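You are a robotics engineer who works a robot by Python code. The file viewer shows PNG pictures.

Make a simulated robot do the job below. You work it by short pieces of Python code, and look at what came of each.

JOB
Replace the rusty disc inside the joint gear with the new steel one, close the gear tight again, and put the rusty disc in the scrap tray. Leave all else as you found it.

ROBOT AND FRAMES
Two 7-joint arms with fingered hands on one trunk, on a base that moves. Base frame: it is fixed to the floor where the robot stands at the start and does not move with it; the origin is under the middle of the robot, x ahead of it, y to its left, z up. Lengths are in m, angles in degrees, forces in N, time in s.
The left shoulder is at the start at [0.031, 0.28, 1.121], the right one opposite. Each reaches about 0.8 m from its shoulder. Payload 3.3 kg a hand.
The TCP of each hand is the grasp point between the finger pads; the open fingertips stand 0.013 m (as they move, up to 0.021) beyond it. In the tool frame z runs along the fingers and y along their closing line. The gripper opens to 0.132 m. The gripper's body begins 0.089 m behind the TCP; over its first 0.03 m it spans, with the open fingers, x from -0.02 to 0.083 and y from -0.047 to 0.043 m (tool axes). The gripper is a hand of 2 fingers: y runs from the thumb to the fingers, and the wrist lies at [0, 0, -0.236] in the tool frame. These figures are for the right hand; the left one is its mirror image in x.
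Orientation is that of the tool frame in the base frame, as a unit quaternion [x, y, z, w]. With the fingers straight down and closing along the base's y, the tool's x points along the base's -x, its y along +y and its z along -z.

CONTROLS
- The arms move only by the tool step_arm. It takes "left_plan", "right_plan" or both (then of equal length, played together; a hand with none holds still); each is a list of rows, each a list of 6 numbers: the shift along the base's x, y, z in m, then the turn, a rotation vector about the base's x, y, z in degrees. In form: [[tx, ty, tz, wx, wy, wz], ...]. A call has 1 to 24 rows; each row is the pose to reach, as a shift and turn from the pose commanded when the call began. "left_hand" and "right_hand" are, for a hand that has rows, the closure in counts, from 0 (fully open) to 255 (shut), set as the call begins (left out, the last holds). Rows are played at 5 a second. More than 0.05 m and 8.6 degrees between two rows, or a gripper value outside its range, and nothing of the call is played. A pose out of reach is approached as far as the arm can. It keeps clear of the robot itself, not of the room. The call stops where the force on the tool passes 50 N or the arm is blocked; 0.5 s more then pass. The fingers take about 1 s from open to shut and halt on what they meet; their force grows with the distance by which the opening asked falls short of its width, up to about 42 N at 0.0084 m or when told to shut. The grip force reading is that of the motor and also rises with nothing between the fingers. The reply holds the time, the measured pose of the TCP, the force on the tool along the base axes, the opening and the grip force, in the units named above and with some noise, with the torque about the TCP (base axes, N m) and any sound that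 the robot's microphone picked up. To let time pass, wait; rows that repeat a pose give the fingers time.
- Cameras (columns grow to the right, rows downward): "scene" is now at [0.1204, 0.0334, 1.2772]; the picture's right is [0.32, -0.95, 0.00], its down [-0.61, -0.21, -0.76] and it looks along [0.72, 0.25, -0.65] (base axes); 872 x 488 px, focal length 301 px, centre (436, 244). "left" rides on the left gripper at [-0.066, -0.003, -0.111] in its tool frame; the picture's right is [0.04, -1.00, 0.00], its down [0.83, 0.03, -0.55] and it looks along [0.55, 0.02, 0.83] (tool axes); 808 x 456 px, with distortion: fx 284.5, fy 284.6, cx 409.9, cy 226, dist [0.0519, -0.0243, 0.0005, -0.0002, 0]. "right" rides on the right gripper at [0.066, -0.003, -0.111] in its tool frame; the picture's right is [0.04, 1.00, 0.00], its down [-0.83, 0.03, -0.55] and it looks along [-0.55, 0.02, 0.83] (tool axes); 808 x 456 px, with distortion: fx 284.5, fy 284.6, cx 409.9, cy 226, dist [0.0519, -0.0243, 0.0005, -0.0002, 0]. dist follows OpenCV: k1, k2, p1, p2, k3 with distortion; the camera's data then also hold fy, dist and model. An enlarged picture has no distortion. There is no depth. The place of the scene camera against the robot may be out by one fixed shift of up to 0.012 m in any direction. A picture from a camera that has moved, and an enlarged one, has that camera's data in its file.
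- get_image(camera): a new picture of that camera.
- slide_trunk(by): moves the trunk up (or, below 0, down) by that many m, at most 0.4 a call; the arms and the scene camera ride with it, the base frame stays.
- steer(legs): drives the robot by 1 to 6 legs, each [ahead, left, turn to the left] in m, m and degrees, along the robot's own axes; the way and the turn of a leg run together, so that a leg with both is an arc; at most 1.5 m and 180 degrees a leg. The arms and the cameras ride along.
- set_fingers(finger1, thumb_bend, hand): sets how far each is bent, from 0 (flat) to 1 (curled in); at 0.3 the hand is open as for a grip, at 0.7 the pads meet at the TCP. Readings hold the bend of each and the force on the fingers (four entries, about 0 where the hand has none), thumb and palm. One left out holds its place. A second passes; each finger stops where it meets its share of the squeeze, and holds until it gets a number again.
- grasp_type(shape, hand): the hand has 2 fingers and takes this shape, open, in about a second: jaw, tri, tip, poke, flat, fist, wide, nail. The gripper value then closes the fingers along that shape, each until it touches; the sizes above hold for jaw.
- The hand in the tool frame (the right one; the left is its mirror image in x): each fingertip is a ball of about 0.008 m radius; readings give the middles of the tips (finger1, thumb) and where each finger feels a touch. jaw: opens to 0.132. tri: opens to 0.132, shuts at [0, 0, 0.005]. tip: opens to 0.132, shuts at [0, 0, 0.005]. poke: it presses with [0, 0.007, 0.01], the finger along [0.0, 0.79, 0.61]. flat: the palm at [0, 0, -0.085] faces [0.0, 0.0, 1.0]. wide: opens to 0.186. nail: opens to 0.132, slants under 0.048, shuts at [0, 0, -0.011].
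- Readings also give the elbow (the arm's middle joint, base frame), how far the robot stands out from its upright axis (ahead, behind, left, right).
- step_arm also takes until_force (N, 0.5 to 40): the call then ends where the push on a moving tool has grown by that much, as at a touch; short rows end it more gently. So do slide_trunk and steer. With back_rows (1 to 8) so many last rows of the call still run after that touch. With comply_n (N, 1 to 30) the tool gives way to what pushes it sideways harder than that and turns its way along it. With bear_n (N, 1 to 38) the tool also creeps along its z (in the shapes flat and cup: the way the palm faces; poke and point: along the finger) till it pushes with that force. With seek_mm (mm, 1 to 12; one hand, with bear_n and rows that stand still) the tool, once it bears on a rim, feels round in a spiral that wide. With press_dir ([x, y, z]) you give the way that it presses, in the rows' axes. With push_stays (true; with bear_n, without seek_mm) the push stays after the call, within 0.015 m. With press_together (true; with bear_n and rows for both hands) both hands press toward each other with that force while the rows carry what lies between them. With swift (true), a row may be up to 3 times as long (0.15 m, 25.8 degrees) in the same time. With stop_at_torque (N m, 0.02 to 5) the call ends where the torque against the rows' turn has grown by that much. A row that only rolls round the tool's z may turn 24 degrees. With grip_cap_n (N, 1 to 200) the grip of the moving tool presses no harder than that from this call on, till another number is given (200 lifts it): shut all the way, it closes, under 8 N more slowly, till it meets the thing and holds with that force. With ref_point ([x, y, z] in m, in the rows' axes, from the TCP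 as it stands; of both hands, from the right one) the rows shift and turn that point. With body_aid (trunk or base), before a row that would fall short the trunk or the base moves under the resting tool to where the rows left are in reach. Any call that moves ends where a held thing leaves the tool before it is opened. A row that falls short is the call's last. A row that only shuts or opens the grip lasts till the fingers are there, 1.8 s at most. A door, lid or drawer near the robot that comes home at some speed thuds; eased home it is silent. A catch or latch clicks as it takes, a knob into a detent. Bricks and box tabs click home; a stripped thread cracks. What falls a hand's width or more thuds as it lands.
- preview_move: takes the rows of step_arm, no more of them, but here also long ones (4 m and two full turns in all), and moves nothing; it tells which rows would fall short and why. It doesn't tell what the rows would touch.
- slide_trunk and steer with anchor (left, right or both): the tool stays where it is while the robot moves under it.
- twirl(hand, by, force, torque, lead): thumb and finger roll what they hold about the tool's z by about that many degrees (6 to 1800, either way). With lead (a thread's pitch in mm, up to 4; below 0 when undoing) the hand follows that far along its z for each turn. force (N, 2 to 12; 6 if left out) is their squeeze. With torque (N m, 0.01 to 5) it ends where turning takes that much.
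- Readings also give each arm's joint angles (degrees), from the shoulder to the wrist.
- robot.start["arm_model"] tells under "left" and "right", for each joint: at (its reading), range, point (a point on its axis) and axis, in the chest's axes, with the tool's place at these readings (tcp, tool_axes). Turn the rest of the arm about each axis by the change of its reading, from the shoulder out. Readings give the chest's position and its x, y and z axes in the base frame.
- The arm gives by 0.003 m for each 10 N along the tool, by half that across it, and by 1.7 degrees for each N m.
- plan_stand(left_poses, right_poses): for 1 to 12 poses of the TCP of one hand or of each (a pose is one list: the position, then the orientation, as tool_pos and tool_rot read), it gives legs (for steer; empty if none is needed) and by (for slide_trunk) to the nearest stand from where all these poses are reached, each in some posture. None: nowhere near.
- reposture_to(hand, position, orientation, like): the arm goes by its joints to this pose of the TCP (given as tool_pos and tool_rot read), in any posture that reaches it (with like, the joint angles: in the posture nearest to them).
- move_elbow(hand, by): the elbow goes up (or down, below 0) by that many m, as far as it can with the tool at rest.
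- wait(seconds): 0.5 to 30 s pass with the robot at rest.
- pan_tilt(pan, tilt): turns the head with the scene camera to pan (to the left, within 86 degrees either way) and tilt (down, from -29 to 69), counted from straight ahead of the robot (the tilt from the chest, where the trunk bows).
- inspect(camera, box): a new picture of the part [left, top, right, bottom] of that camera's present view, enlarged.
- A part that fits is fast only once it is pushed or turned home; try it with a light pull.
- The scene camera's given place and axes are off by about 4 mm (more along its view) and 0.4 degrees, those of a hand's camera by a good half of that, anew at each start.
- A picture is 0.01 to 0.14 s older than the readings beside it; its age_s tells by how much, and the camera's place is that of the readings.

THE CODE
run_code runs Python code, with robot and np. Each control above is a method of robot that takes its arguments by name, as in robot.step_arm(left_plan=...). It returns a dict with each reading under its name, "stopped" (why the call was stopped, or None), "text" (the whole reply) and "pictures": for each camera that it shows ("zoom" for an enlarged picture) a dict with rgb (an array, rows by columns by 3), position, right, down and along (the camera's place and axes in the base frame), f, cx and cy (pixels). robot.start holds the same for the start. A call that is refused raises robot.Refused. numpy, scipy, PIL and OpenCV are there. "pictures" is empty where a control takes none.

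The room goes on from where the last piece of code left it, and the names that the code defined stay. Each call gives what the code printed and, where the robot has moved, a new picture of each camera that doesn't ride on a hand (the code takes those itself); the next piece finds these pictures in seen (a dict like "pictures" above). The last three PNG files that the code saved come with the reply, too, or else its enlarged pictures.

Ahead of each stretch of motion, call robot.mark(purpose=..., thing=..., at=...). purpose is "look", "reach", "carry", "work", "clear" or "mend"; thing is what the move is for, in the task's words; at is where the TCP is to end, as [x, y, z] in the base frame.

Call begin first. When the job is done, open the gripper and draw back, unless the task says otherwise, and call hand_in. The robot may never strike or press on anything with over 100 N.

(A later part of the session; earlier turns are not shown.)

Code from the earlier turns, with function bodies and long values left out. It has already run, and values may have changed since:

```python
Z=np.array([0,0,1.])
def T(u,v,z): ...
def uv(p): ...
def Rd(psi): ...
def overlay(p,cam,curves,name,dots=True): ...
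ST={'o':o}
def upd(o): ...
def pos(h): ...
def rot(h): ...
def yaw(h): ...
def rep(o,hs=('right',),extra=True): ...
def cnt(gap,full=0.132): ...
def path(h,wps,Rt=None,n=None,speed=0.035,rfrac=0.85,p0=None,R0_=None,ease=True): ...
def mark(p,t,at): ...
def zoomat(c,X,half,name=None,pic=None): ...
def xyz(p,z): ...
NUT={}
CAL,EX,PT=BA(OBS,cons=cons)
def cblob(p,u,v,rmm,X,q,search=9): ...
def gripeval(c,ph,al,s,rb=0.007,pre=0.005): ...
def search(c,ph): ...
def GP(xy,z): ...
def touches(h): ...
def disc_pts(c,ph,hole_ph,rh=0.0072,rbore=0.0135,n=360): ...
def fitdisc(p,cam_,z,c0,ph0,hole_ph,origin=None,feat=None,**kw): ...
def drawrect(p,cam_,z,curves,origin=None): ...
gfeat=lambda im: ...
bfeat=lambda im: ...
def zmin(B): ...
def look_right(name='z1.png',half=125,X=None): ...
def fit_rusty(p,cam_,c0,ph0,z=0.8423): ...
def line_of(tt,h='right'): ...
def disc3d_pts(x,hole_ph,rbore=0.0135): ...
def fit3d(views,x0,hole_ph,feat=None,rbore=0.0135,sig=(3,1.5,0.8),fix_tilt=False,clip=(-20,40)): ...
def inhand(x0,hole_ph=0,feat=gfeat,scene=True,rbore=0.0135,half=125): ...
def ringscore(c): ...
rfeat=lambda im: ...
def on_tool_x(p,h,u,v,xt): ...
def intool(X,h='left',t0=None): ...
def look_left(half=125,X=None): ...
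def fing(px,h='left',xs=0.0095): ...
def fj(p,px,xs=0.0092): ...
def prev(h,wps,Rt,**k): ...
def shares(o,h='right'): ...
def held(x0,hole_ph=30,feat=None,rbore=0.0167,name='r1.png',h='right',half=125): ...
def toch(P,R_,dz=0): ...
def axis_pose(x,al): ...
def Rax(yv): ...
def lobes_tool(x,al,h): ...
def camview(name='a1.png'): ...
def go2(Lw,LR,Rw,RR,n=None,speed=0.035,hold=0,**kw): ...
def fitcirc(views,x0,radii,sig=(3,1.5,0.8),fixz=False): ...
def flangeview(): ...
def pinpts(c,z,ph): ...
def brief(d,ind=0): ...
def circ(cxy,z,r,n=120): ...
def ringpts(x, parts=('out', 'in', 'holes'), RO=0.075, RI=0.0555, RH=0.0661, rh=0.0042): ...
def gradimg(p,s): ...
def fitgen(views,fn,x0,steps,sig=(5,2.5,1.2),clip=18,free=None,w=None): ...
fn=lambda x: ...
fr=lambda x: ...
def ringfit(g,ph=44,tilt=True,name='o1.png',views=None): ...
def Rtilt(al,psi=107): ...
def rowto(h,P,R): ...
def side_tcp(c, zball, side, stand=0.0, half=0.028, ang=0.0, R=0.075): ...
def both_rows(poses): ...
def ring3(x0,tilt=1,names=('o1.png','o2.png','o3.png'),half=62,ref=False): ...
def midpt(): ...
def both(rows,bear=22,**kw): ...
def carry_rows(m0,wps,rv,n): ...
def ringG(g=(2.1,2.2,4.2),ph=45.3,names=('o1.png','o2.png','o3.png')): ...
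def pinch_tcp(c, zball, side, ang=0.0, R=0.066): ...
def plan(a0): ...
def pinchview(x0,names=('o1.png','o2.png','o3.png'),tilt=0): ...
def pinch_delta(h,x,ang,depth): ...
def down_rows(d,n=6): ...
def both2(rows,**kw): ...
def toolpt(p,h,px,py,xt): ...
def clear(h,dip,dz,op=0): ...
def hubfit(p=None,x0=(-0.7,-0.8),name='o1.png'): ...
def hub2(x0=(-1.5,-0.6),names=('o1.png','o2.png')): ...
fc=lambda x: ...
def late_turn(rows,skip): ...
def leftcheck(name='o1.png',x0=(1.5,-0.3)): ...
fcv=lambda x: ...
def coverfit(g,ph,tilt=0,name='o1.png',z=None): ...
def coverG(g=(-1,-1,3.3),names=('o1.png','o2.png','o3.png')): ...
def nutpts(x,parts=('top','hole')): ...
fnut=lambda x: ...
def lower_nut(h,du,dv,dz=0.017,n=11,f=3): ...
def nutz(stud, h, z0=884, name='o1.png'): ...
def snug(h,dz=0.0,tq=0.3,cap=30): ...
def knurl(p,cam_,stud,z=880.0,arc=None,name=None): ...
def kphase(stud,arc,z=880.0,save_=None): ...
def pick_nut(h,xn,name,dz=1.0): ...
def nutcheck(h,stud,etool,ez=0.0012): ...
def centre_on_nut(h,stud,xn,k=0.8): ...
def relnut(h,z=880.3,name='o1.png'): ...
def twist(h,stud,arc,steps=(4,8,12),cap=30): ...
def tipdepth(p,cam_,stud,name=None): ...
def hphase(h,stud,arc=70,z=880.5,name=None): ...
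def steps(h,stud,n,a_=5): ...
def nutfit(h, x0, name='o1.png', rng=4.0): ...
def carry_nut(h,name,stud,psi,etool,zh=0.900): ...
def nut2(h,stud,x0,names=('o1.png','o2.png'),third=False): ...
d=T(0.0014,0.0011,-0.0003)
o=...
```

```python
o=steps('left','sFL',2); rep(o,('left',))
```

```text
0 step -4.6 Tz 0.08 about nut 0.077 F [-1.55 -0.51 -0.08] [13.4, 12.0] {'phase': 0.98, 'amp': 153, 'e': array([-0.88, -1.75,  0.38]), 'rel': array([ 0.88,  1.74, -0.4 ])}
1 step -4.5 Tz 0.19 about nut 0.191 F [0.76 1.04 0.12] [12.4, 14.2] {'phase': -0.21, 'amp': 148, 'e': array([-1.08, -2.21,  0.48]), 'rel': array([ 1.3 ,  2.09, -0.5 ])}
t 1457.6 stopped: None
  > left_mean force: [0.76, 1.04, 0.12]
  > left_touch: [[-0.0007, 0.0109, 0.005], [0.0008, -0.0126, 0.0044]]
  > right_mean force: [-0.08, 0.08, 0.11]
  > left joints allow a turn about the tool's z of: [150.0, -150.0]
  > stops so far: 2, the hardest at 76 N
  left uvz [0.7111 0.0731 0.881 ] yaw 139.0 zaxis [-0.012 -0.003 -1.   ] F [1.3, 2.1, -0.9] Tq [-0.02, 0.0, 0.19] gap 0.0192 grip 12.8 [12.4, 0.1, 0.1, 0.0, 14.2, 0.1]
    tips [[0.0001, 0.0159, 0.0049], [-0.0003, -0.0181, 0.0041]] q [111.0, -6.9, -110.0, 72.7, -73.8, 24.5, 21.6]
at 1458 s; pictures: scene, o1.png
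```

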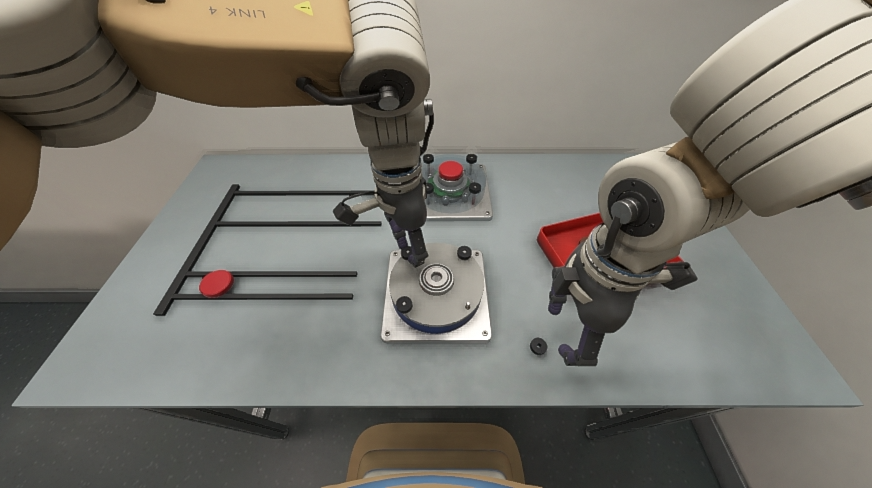

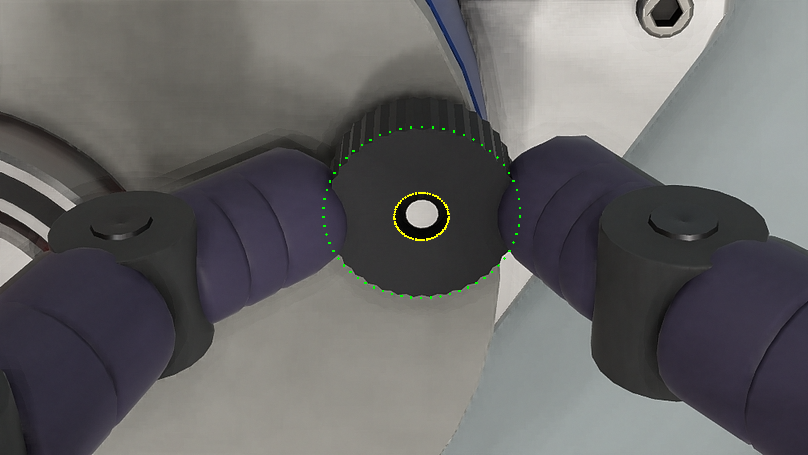

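```python
print(NUT['near right'])
pc=zoomat('scene',T(0.6817,0.3987,0.835),32,'o1.png')
pn=zoomat('scene',T(0.5744,-0.1264,0.835),20,'o2.png')
```

```text
{'off': array([0.6004, 0.1621, 0.8919]), 'hand': 'right', 'spot': array([0.5867, 0.0473, 0.8354]), 'views': [({'position': array([0.3838, 0.146 , 1.2767]), 'right': array([ 0.2947, -0.9556, -0.0012]), 'down': array([-0.7564, -0.2325, -0.6114]), 'along': array([ 0.584 ,  0.1811, -0.7913]), 'f': 4814.0, 'cx': -1196.0, 'cy': -1388.0, 'age_s': 0.049, 'rgb': array([[[117, 121, 118],
        [118, 120, 118],
        [117, 119, 117],
        ...,
        [126, 132, 127],
        [125, 130, 124],
        [125, 130, 124]],

       [[117, 121, 118],
        [118, 121, 119],
        [118, 120, 118],
        ...,
        [125, 130, 125],
        [125, 130, 125],
        [125, 130, 125]],

       [[119, 122, 119],
        [117, 120, 117],
        [119, 121, 118],
        ...,
        [126, 130, 126],
        [126, 131, 126],
        [124, 130, 124]],

       ...,

       [[114, 121, 116],
        [114, 120, 115],
        [115, 121, 115],
        ...,
        [126, 131, 128],
        [127, 132, 129],
        [127, 133, 129]],

       [[115, 122, 116],
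        [115, 121, 116],
        [116, 122, 116],
        ...,
        [127, 132, 129],
        [127, 131, 128],
        [127, 132, 128]],

       [[114, 122, 117],
        [115, 121, 116],
        [115, 122, 116],
        ...,
        [127, 133, 129],
        [128, 133, 129],
        [127, 132, 129]]], shape=(488, 872, 3), dtype=uint8)}, 'scene'), ({'position': array([ 0.6968, -0.0338,  1.0161]), 'right': array([-0.9432, -0.3321,  0.    ]), 'down': array([-0.2771,  0.7871,  0.551 ]), 'along': array([-0.1831,  0.5198, -0.8344]), 'f': 1624.0, 'cx': -176.9, 'cy': 290.2, 'age_s': 0.024, 'rgb': array([[[121, 127, 124],
        [121, 128, 124],
        [122, 129, 124],
        ...,
        [110, 118, 114],
        [108, 116, 112],
        [106, 114, 110]],

       [[122, 128, 125],
        [122, 129, 125],
        [122, 130, 125],
        ...,
        [110, 119, 115],
        [108, 117, 113],
        [107, 115, 111]],

       [[122, 128, 125],
        [122, 129, 125],
        [122, 129, 124],
        ...,
        [112, 120, 117],
        [111, 118, 115],
        [110, 117, 114]],

       ...,

       [[115, 124, 119],
        [116, 124, 120],
        [117, 125, 121],
        ...,
        [109, 116, 112],
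        [108, 114, 111],
        [109, 115, 111]],

       [[114, 123, 118],
        [117, 125, 121],
        [116, 125, 120],
        ...,
        [109, 115, 112],
        [109, 114, 111],
        [108, 113, 110]],

       [[114, 122, 118],
        [115, 124, 120],
        [117, 125, 120],
        ...,
        [109, 116, 112],
        [108, 114, 111],
        [109, 114, 111]]], shape=(455, 808, 3), dtype=uint8)}, 'right')], 'c': array([ 574.4282, -126.3527,  835.0181])}
at 1458 s; pictures: o1.png, o2.png
```

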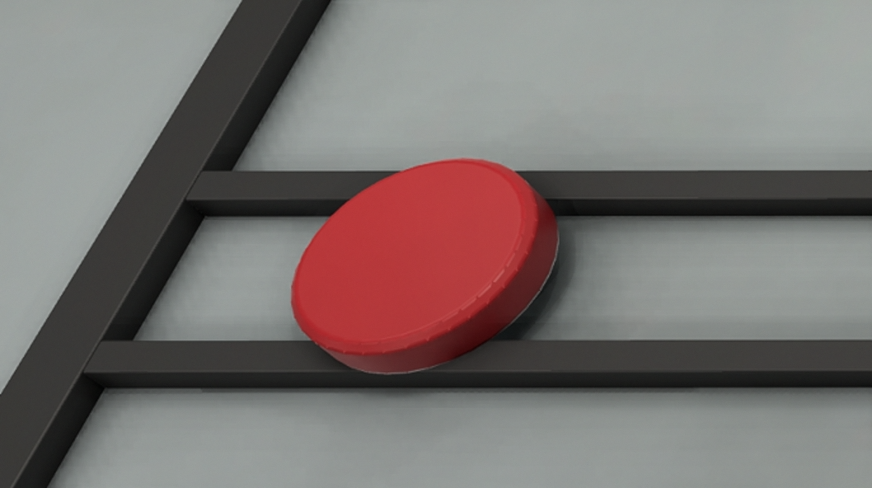

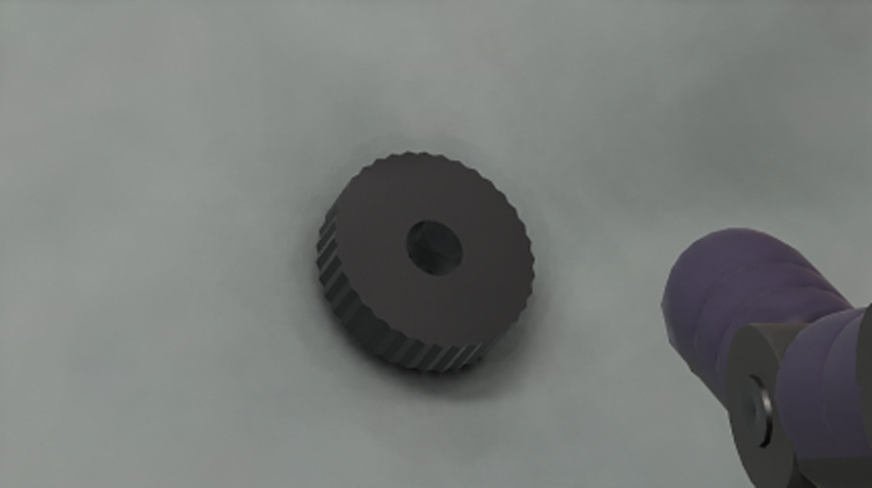

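```python
o=ST['o']; print({k:o[k] for k in o if k.startswith('right') and any(s in k for s in ('gap','shape','tips','joint a'))}, yaw('right'))
for z in (838.,840.,842.):
    x,cv=fitcirc([(pc,'scene')],[681.7,398.7,z],[(0.0245,0.0),(0.025,-0.008)],fixz=True); print(x)
x,cv=fitcirc([(pc,'scene')],[681.7,398.7,840],[(0.0245,0.0),(0.025,-0.008)],fixz=True); overlay(pc,'scene',cv,'o1.png')
prev('left',[T(0.7111,0.0731,0.90),T(0.705,0.13,0.925),T(0.682,0.385,0.90)],Rd(197))
prev('right',[T(0.5744,-0.1264,0.859)],Rd(140))
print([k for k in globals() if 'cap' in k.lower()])
```

```text
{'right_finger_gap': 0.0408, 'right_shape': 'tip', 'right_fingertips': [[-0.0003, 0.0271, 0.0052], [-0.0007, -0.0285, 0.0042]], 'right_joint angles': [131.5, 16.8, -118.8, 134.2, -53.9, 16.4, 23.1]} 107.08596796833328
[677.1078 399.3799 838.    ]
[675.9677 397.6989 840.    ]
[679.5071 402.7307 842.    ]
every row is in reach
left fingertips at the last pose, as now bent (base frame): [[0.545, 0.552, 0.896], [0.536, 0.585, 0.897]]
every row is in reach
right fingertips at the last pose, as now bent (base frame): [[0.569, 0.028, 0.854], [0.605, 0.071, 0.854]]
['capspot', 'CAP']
at 1458 s; pictures: scene, o1.png
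```

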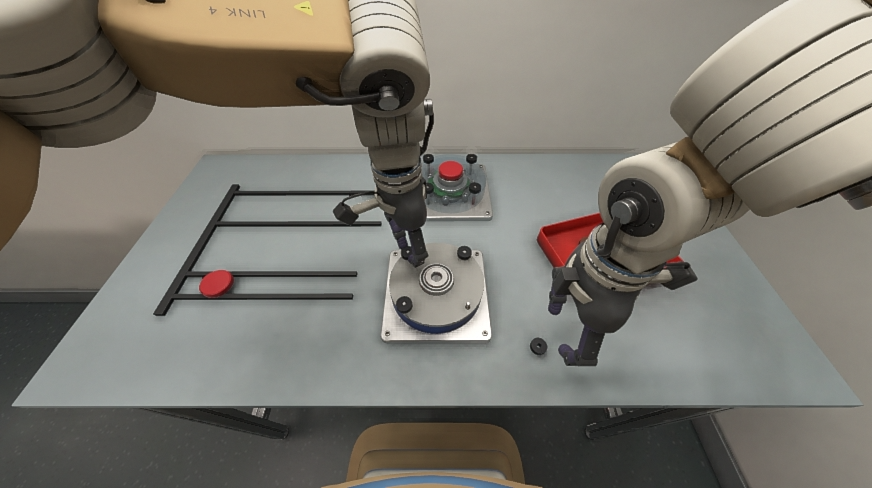

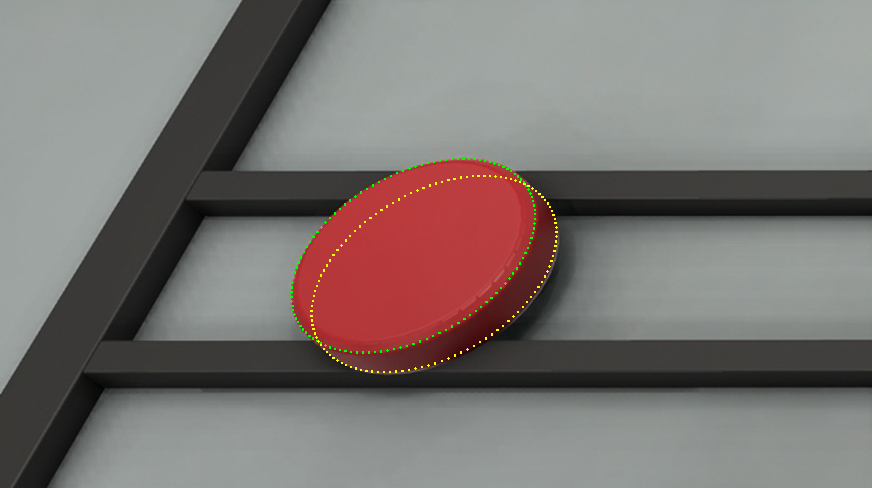

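```python
p=uv(pos('left'))
mark('clear','far left thumb nut',T(p[0]-0.002,p[1]+0.012,0.918))
rows=[[0]*6]*2+path('left',[T(p[0],p[1],0.900),T(p[0]-0.002,p[1]+0.012,0.918)],None,n=3)
o=robot.step_arm(left_plan=rows,left_hand=cnt(0.038)); rep(o,('left',),False)
mark('reach','near right thumb nut',T(0.5744,-0.1264,0.836))
o=go2([T(0.703,0.16,0.930),T(0.680,0.37,0.905),T(0.678,0.398,0.885)],Rd(197),[T(0.5744,-0.1290,0.875),T(0.5744,-0.1264,0.859)],Rd(140),left_hand=cnt(0.075),right_hand=cnt(0.040))
x=nutfit('right',[574.4,-126.4,834.8],'o1.png')
```

```text
t 1459.8 stopped: None
  > left joints allow a turn about the tool's z of: [170.0, -150.0]
  > stops so far: 2, the hardest at 76 N
  left uvz [0.7096 0.086  0.9181] yaw 138.3 zaxis [-0.005 -0.006 -1.   ] F [0.3, 0.0, 0.1] Tq [-0.01, -0.04, 0.0] gap 0.0378 grip 0.0 [0.1, 0.0, 0.0, 0.0, 0.0, 0.0]
t 1463.5 stopped: None
  > left joints allow a turn about the tool's z of: [230.0, -120.0]
  > right joints allow a turn about the tool's z of: [180.0, -160.0]
  > stops so far: 2, the hardest at 76 N
  left uvz [0.6787 0.3955 0.886 ] yaw -163.0 zaxis [-0.005 -0.007 -1.   ] F [0.5, 0.9, -0.7] Tq [0.01, -0.03, 0.03] gap 0.0753 grip 0.0 [0.0, 0.1, 0.0, 0.0, 0.0, 0.0]
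    tips [[0.0002, 0.0457, 0.0051], [-0.0003, -0.0463, 0.0047]] q [126.2, 47.6, -128.7, 106.8, -71.5, 17.7, 54.4]
  right uvz [ 0.5751 -0.1251  0.8588] yaw 140.1 zaxis [-0.008 -0.001 -1.   ] F [-0.3, 0.3, 0.6] Tq [0.01, -0.02, 0.02] gap 0.0408 grip 0.1 [0.1, 0.0, 0.0, 0.0, 0.1, 0.0]
    tips [[-0.0003, 0.0271, 0.0052], [-0.0007, -0.0285, 0.0042]] q [124.6, 13.2, -121.6, 131.9, -52.6, 9.3, -10.1]
nut [ 574.6 -126.8  834.8] rel [ -0.45  -1.7  -24.  ] tool [ 1.27  1.13 24.  ] score 119
at 1463 s; pictures: scene, o1.png
```

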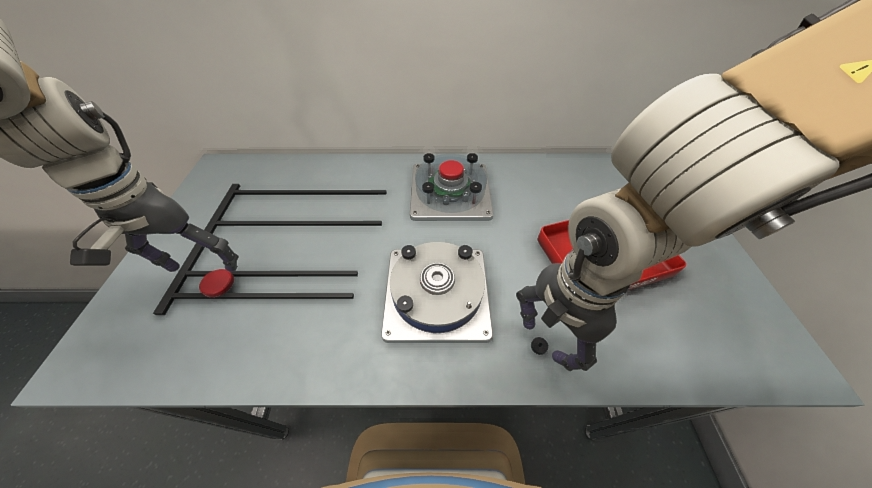

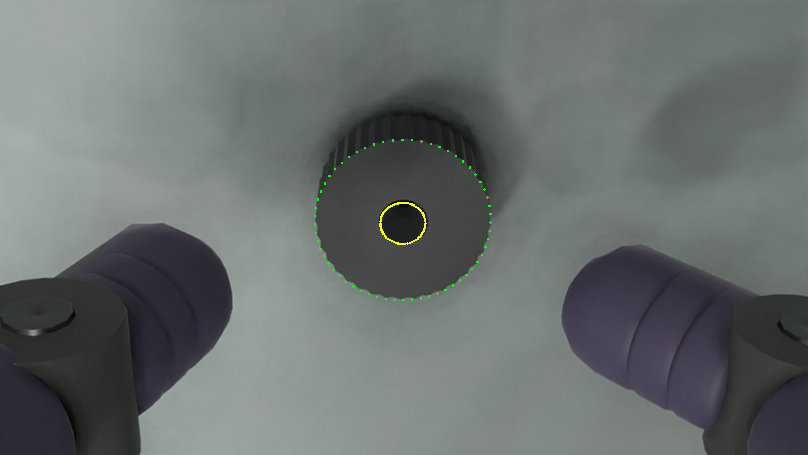

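```python
t=uv(pos('right'))
d=T(0.5746-t[0],-0.1268-t[1],0.8358-t[2])
o=robot.step_arm(right_plan=down_rows(d,6),right_hand=cnt(0.034),until_force=5); rep(o,('right',))
x=nutfit('right',[574.6,-126.8,834.8],'o1.png')
```

```text
t 1465.2 stopped: None
  > right joints allow a turn about the tool's z of: [180.0, -160.0]
  > stops so far: 2, the hardest at 76 N
  right uvz [ 0.574  -0.1275  0.8352] yaw 140.2 zaxis [-0.008 -0.001 -1.   ] F [0.6, 0.3, -0.7] Tq [0.0, 0.0, -0.01] gap 0.0335 grip 0.1 [0.0, 0.1, 0.0, 0.0, 0.1, 0.0]
    tips [[0.0001, 0.0242, 0.0054], [0.0005, -0.0269, 0.005]] q [121.0, 11.9, -124.7, 131.1, -51.2, 4.6, -10.9]
nut [ 575.8 -127.9  834.8] rel [ 1.79 -0.41 -0.4 ] tool [ 1.32 -1.28  0.39] score 119
at 1465 s; pictures: scene, o1.png
```

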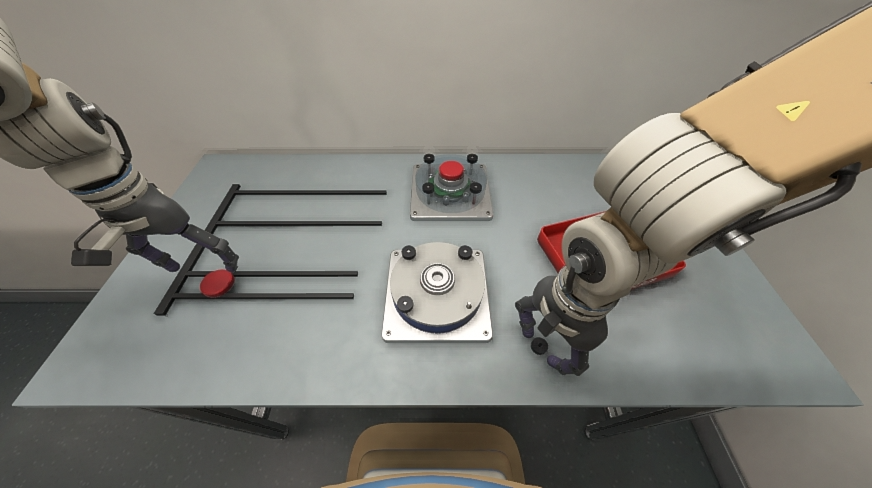

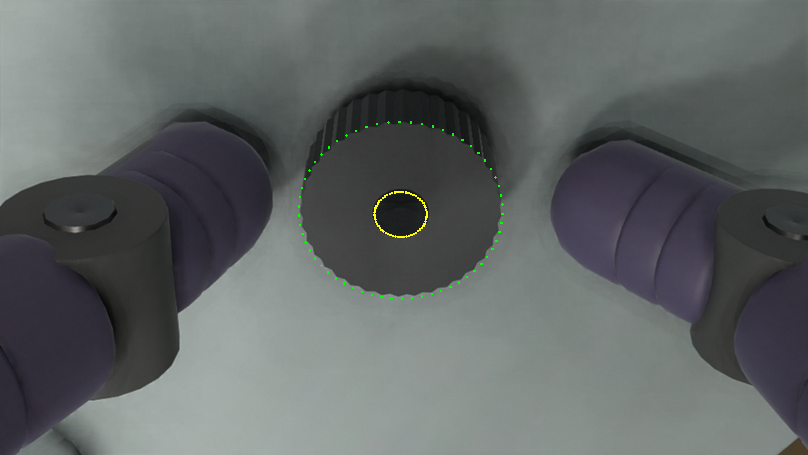

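```python
d=T(0.0006,-0.0004,0.0)
o=robot.step_arm(right_plan=[[*d,0,0,0]]*4,right_hand=cnt(0.008),grip_cap_n=6); rep(o,('right',))
t=uv(pos('right'))*1000
x=nutfit('right',[t[0],t[1],834.8],'o1.png')
eN=rot('right').inv().apply(T(*(x-t)))/1000; print(eN)
print(uv(PT['sNR']))
o_=robot.preview_move(right_plan=path('right',[T(0.5744,-0.1264,0.85),T(0.60,-0.06,0.909),xyz(PT['sNR'],0.90)],Rd(185))); print(o_['text'])
```

```text
t 1466.5 stopped: None
  > left_mean force: [0.29, 0.26, -0.11]
  > right_mean force: [-0.24, -0.28, 0.0]
  > right_touch: [[0.0002, 0.0133, 0.0049], [0.0002, -0.0108, 0.0052]]
  > right joints allow a turn about the tool's z of: [180.0, -160.0]
  > stops so far: 2, the hardest at 76 N
  right uvz [ 0.5738 -0.1278  0.8347] yaw 140.1 zaxis [-0.008 -0.001 -1.   ] F [0.0, -0.1, 0.5] Tq [0.03, 0.0, -0.02] gap 0.0197 grip 6.1 [5.3, 0.1, 0.1, 0.0, 5.3, 0.1]
    tips [[-0.0006, 0.0171, 0.0048], [-0.0001, -0.0176, 0.0051]] q [121.0, 12.0, -124.7, 130.9, -51.3, 4.7, -11.2]
nut [ 575.32 -128.55  834.8 ] rel [ 1.5 -0.8  0.1] tool [ 1.49 -0.82 -0.11] score 116
[ 0.0015 -0.0008 -0.0001]
[ 0.6199 -0.0208  0.8787]
every row is in reach
right fingertips at the last pose, as now bent (base frame): [[0.601, 0.144, 0.896], [0.598, 0.18, 0.896]]
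at 1467 s; pictures: scene, o1.png
```

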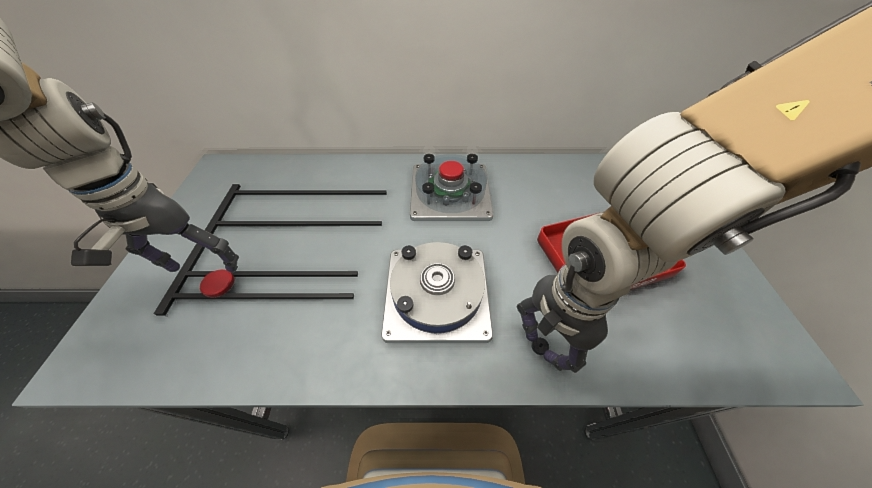

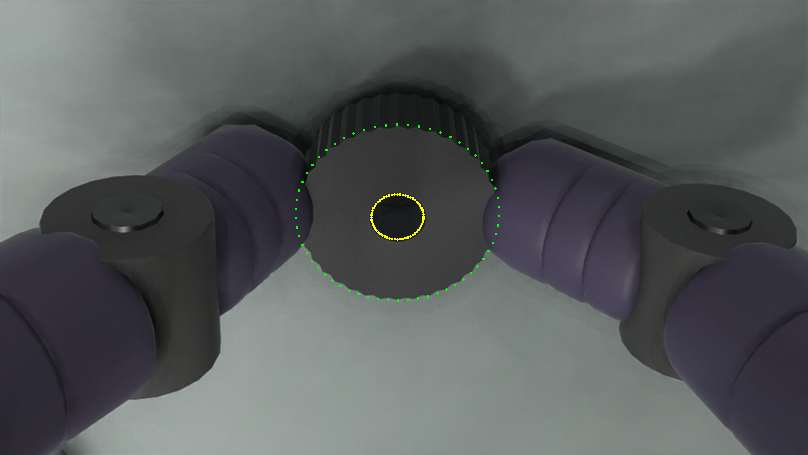

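```python
o=carry_nut('right','near right','sNR',185,[0.0008,-0.0004])
t=uv(pos('right'))*1000
xn=nut2('right','sNR',t+[0,0,0])
```

```text
t 1469.0 stopped: None
  > right_touch: [[0.0001, 0.0115, 0.0052], [-0.0007, -0.0109, 0.0047]]
  > right joints allow a turn about the tool's z of: [230.0, -130.0]
  > stops so far: 2, the hardest at 76 N
  right uvz [ 0.6199 -0.0194  0.9017] yaw -175.2 zaxis [ 0.002  0.006 -1.   ] F [0.5, 0.6, 0.1] Tq [0.05, -0.01, 0.0] gap 0.0197 grip 5.8 [5.2, 0.1, 0.0, 0.0, 5.3, 0.0]
    tips [[-0.0006, 0.0171, 0.0048], [-0.0001, -0.0176, 0.0051]] q [129.2, -3.5, -117.7, 107.6, -50.5, 26.2, -56.2]
nut vs stud [-0.01 -0.36] z 900.1 rel tcp [ 0.  -1.8 -1.6] score 199
at 1469 s; pictures: scene, o1.png, o2.png
```

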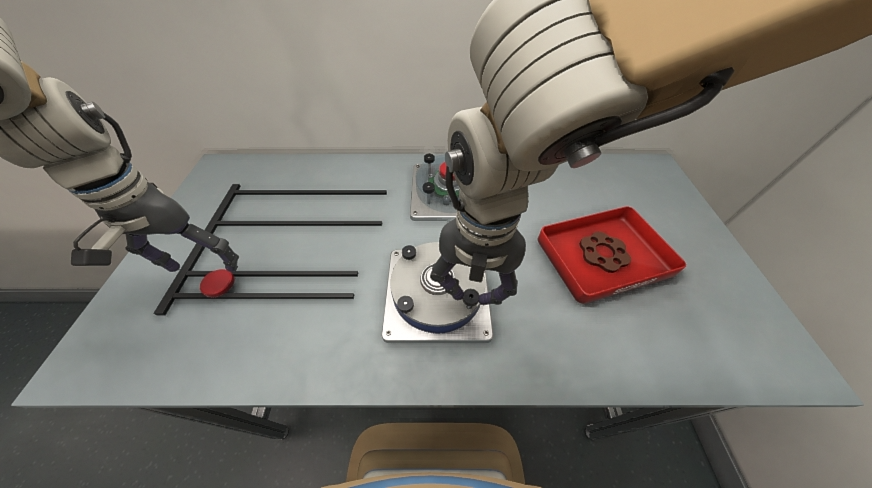

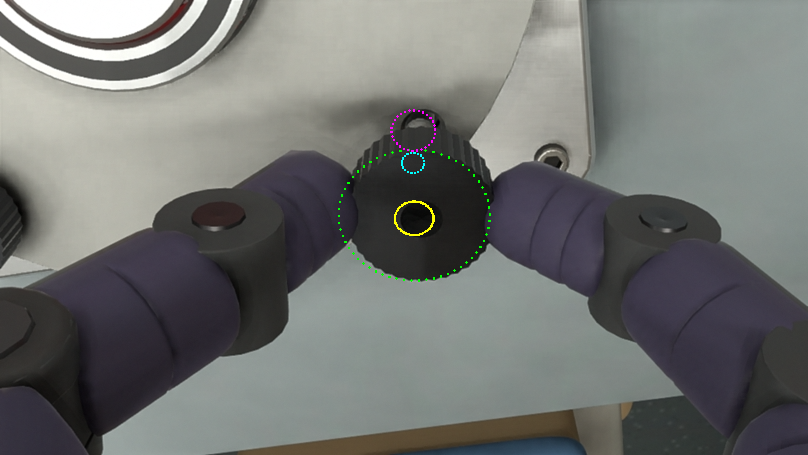

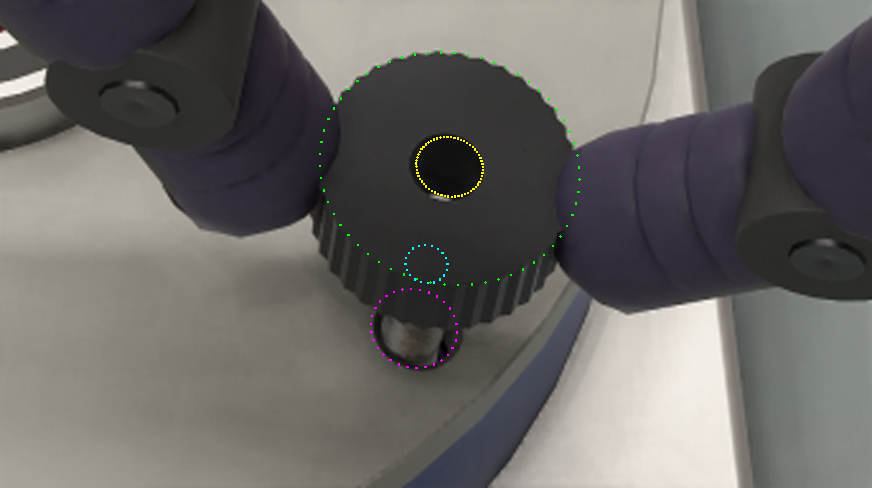

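```python
o=lower_nut('right',0.0,0.0002,dz=0.0175,n=11)
t=uv(pos('right'))*1000
xn=nut2('right','sNR',t+[0,-1.5,-1.0])
```

```text
t 1472.1 stopped: stopped in row 11 (right hand): the force on the tool changed by as much as was asked; the commanded pose now lies on the row's line, as far along as the tool got
  > right_touch: [[-0.0001, 0.0121, 0.0054], [-0.0002, -0.0107, 0.0043]]
  > right joints allow a turn about the tool's z of: [230.0, -120.0]
  > stops so far: 2, the hardest at 76 N
  > stopped in row 11 (right hand): the force on the tool changed by as much as was asked; the commanded pose now lies on the row's line, as far along as the tool got
  right uvz [ 0.6203 -0.0196  0.8859] yaw -175.3 zaxis [ 0.002  0.006 -1.   ] F [-0.7, -0.1, 1.3] Tq [-0.02, 0.0, -0.02] gap 0.0194 grip 5.6 [5.9, 0.0, 0.0, 0.0, 5.4, 0.1]
    tips [[-0.0006, 0.0171, 0.0048], [0.0004, -0.0166, 0.0052]] q [126.7, -4.3, -118.9, 107.5, -49.9, 23.5, -56.1]
nut vs stud [-0.26  0.13] z 883.5 rel tcp [-0.6 -1.1 -2.4] score 217
at 1472 s; pictures: scene, o1.png, o2.png
```

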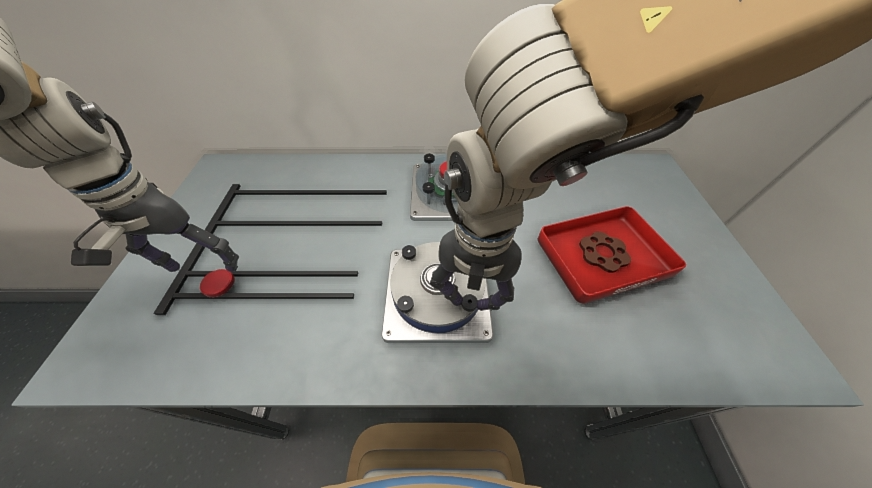

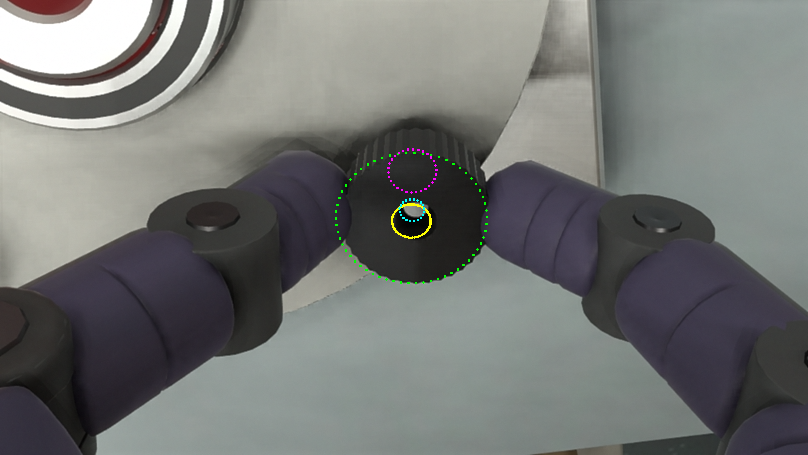

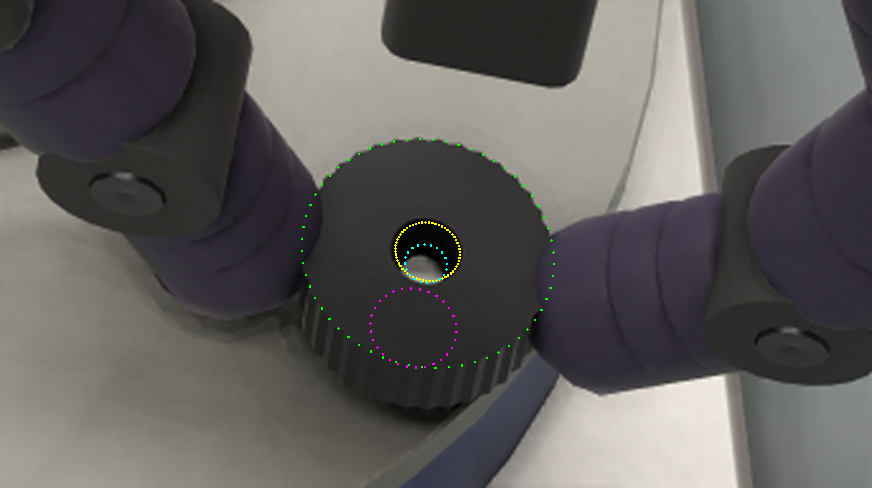

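```python
mark('work','near right thumb nut',xyz(PT['sNR'],0.882))
o=robot.step_arm(right_plan=[[0,0,-0.0003,0,0,0]],grip_cap_n=16); upd(o)
print(uv(pos('right')),o['right_finger_force'],o['right_finger_gap'])
o=robot.twirl(hand='right',by=1800,force=8,lead=0.7,torque=0.12); rep(o,('right',))
xn=nut2('right','sNR',np.r_[uv(PT['sNR'])[:2]*1000,881.5])
```

```text
[ 0.6207 -0.0194  0.8857] 16.0 0.02
t 1533.1 stopped: None
  > left_mean force: [0.16, 0.24, -0.04]
  > right_mean force: [-0.26, 0.0, -0.13]
  > stops so far: 2, the hardest at 76 N
  > fingers rolled: 1110.0
  > strokes: 7
  right uvz [ 0.6202 -0.0191  0.8812] yaw -26.0 zaxis [-0.002 -0.008 -1.   ] F [-0.4, 0.5, 0.3] Tq [0.02, -0.02, 0.0] gap 0.0272 grip 0.0 [0.1, 0.1, 0.0, 0.1, 0.0, 0.1]
    tips [[0.0002, 0.0226, 0.0046], [0.0004, -0.0218, 0.0051]] q [105.0, 0.0, -93.0, 101.5, -84.8, 11.7, 144.9]
nut vs stud [-1.4  0.4] z 883.7 rel tcp [-1.7  -1.36  2.5 ] score 220
at 1533 s; pictures: scene, o1.png, o2.png
```

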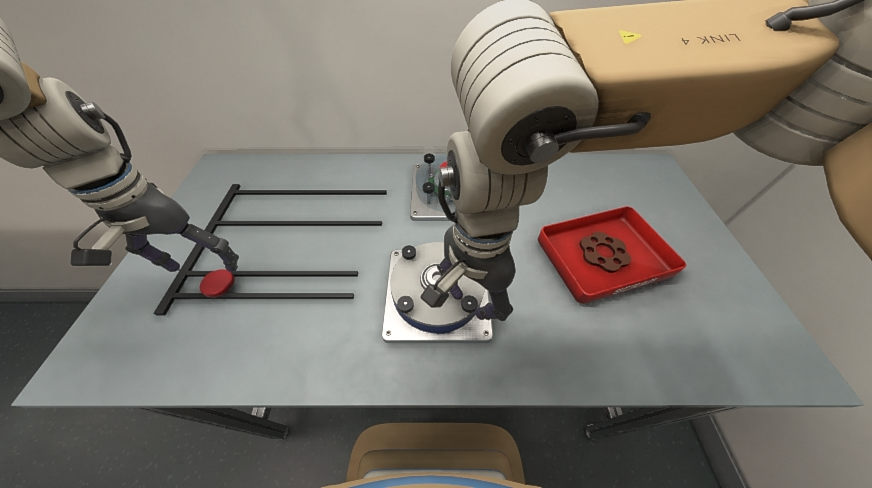

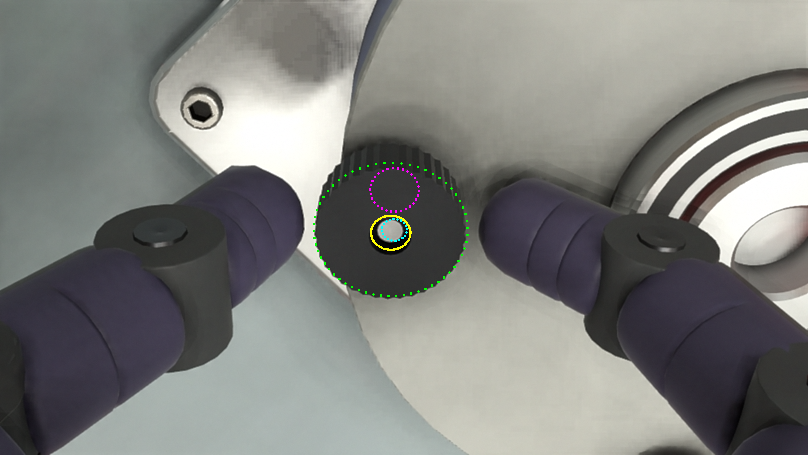

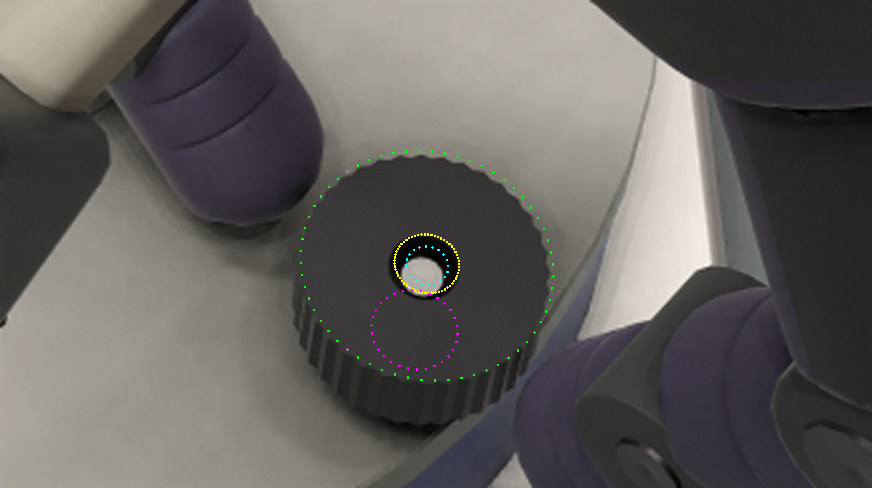

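```python
o=robot.twirl(hand='right',by=1100,force=8,lead=0.05,torque=0.12); rep(o,('right',))
xn=nut2('right','sNR',np.r_[uv(PT['sNR'])[:2]*1000,880.0])
hp=hphase('right','sNR',name='o3.png'); print(hp)
```

```text
t 1586.5 stopped: the twist at the wrist rose to the torque asked for
  > left_mean force: [-0.08, -0.02, -0.11]
  > right_mean force: [-0.73, -0.58, 0.01]
  > stops so far: 2, the hardest at 76 N
  > fingers rolled: 497.0
  > strokes: 6
  > stopped: the twist at the wrist rose to the torque asked for
  right uvz [ 0.6218 -0.0257  0.8811] yaw 72.3 zaxis [-0.007 -0.017 -1.   ] F [-2.3, -1.9, 4.2] Tq [0.0, 0.08, 0.04] gap 0.0265 grip 0.0 [0.0, 0.1, 0.0, 0.0, 0.0, 0.0]
    tips [[0.0002, 0.0226, 0.0046], [0.0004, -0.0218, 0.0051]] q [107.3, 0.4, -96.2, 102.2, -81.7, 13.5, 46.8]
nut vs stud [-1.  -0.2] z 879.4 rel tcp [-2.92  4.7  -1.7 ] score 204
{'phase': 1.58, 'amp': 175, 'e': array([-1.18,  5.58,  0.56]), 'rel': array([-3.92,  4.14, -0.6 ])}
at 1587 s; pictures: scene, o1.png, o2.png, o3.png
```

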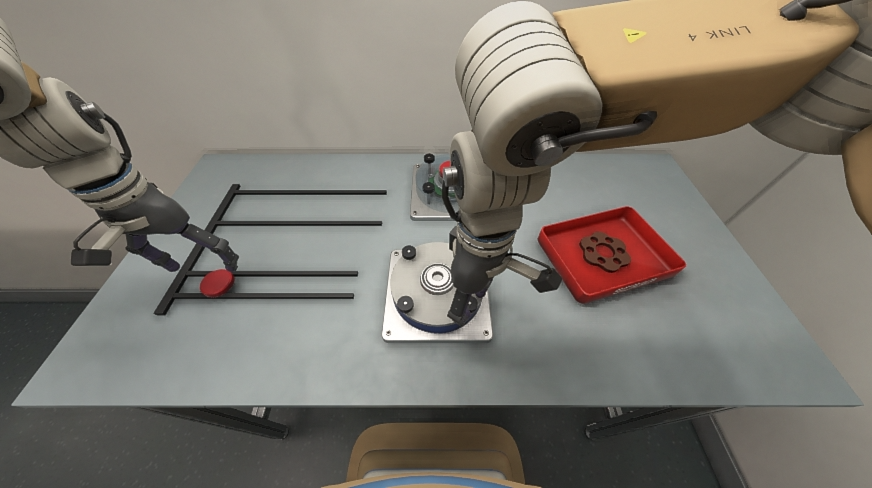

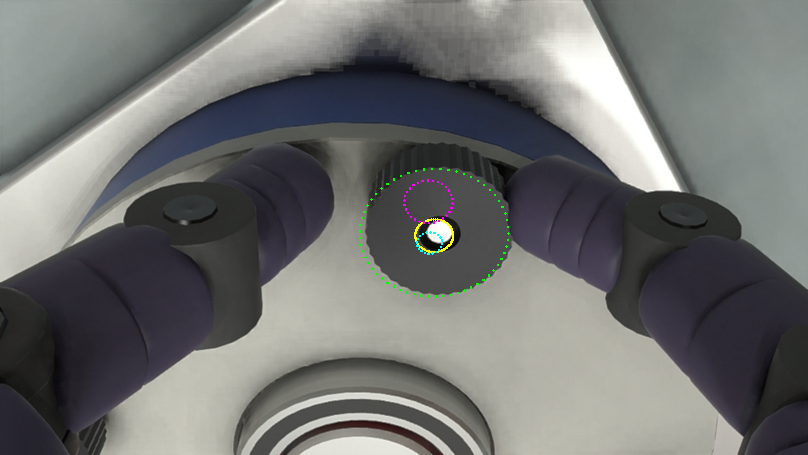

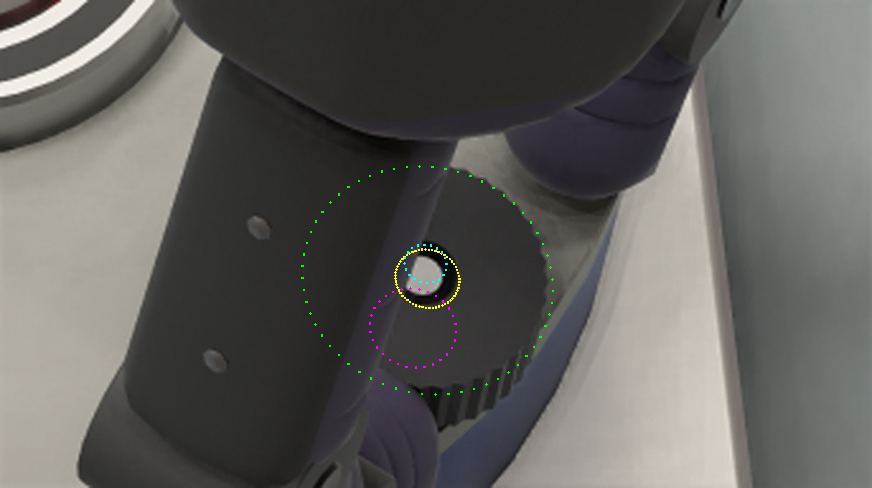

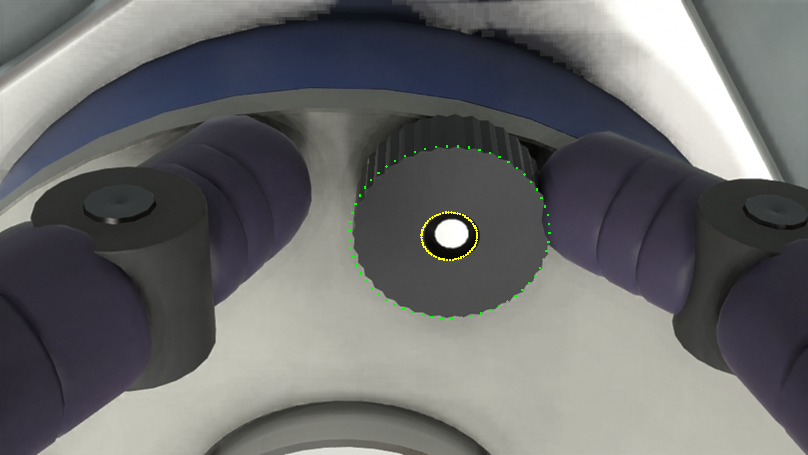

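```python
d=T(-0.0029,0.0039,0.0011)
o=robot.step_arm(right_plan=[[*(d*[0.3,0.3,1]),0,0,0],[*(d*[0.8,0.8,1]),0,0,0],[*d,0,0,0]]); rep(o,('right',))
hp=hphase('right','sNR',name='o3.png'); print(hp)
xn=nut2('right','sNR',np.r_[uv(PT['sNR'])[:2]*1000,880.0])
```

```text
t 1587.4 stopped: None
  > right joints allow a turn about the tool's z of: [120.0, -230.0]
  > stops so far: 2, the hardest at 76 N
  right uvz [ 0.6193 -0.0203  0.8817] yaw 72.3 zaxis [-0.006 -0.019 -1.   ] F [0.2, 0.4, 0.6] Tq [0.03, -0.02, -0.01] gap 0.027 grip 0.1 [0.1, 0.0, 0.0, 0.1, 0.0, 0.0]
    tips [[0.0002, 0.0226, 0.0046], [0.0004, -0.0218, 0.0051]] q [110.7, -0.7, -99.6, 102.8, -77.2, 15.8, 48.6]
{'phase': 0.44, 'amp': 195, 'e': array([ 0.69, -0.33,  1.22]), 'rel': array([-0.14, -0.78, -1.2 ])}
nut vs stud [-0.4  0.4] z 879.8 rel tcp [ 0.19 -0.17 -1.9 ] score 221
at 1587 s; pictures: scene, o3.png, o1.png, o2.png
```

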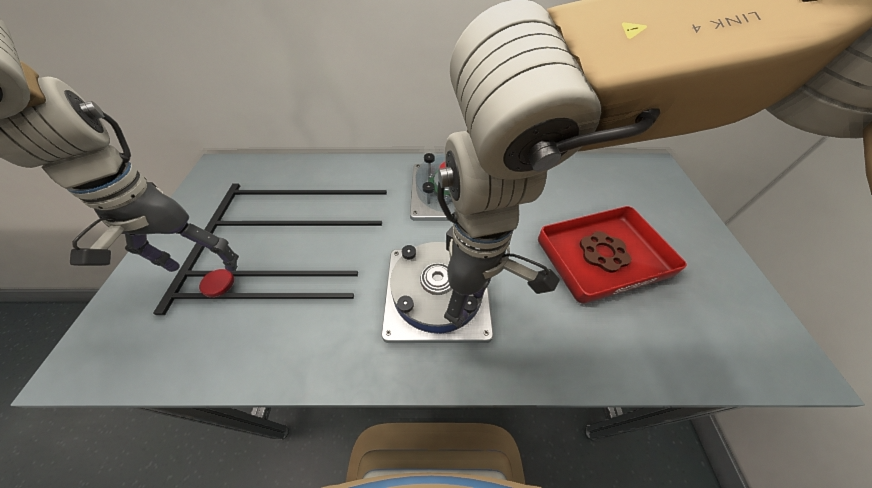

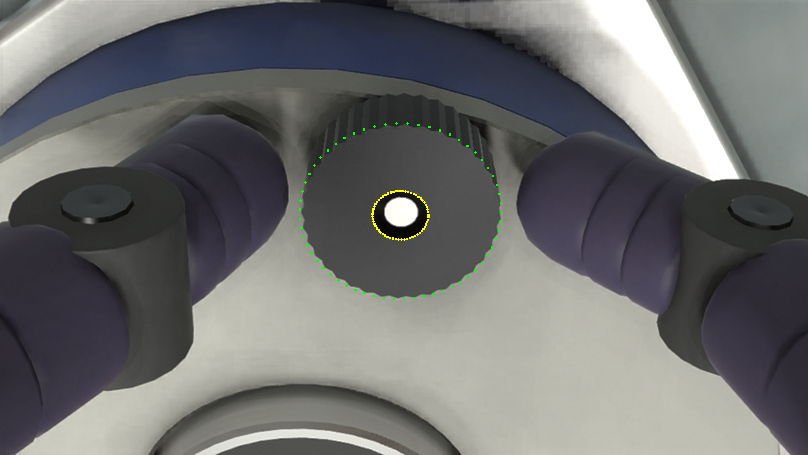

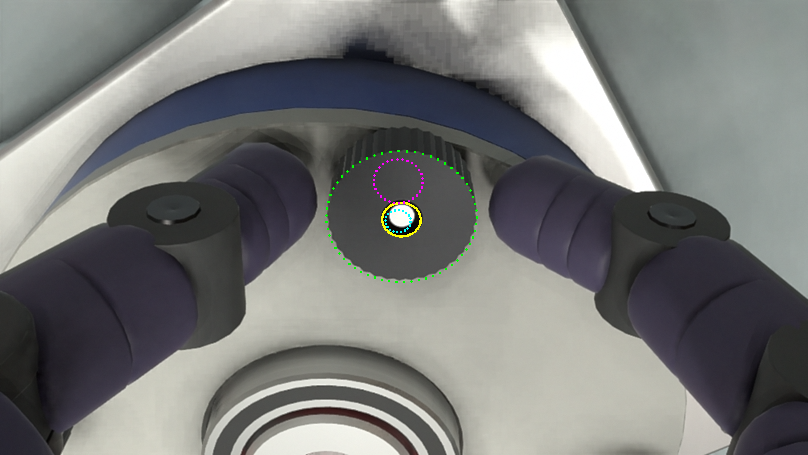

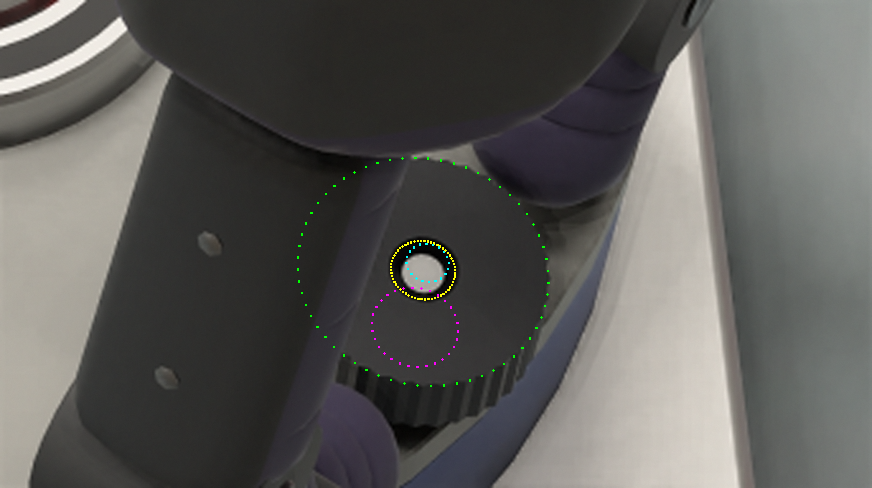

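```python
mark('work','near right thumb nut',pos('right'))
o=robot.step_arm(right_plan=[[0]*6]*3,right_hand=cnt(0.008),grip_cap_n=13); rep(o,('right',))
print(hphase('right','sNR',name='o2.png'))
if abs(o['right_finger_gap']-0.020)<0.004:
    o=steps('right','sNR',2)
```

```text
t 1588.6 stopped: None
  > left_mean force: [-0.05, 0.14, 0.19]
  > right_mean force: [-0.12, 0.22, -0.13]
  > right_touch: [[0.0005, 0.0121, 0.0049], [0.0005, -0.0124, 0.0039]]
  > right joints allow a turn about the tool's z of: [120.0, -230.0]
  > stops so far: 2, the hardest at 76 N
  right uvz [ 0.6191 -0.0202  0.8813] yaw 72.2 zaxis [-0.007 -0.017 -1.   ] F [-1.5, 0.6, 0.5] Tq [-0.02, 0.05, -0.07] gap 0.019 grip 13.0 [11.8, 0.1, 0.1, 0.0, 11.2, 0.0]
    tips [[-0.0001, 0.0174, 0.0044], [0.0001, -0.0169, 0.0042]] q [110.6, -0.6, -99.6, 102.9, -77.2, 15.8, 48.6]
{'phase': 0.99, 'amp': 170, 'e': array([ 0.78, -0.67,  0.82]), 'rel': array([ 0.09, -1.04, -0.8 ])}
0 step -4.7 Tz 0.09 about nut 0.090 F [-0.2  -0.16  0.7 ] [12.4, 11.6] {'phase': 1.36, 'amp': 194, 'e': array([-0.21, -0.04,  0.8 ]), 'rel': array([ 0.16,  0.13, -0.8 ])}
1 step -4.9 Tz 0.13 about nut 0.132 F [-0.74  1.21  0.9 ] [12.8, 12.0] {'phase': 0.57, 'amp': 175, 'e': array([1.78, 0.42, 0.64]), 'rel': array([-1.56, -0.99, -0.6 ])}
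at 1590 s; pictures: scene, o2.png, o1.png
```

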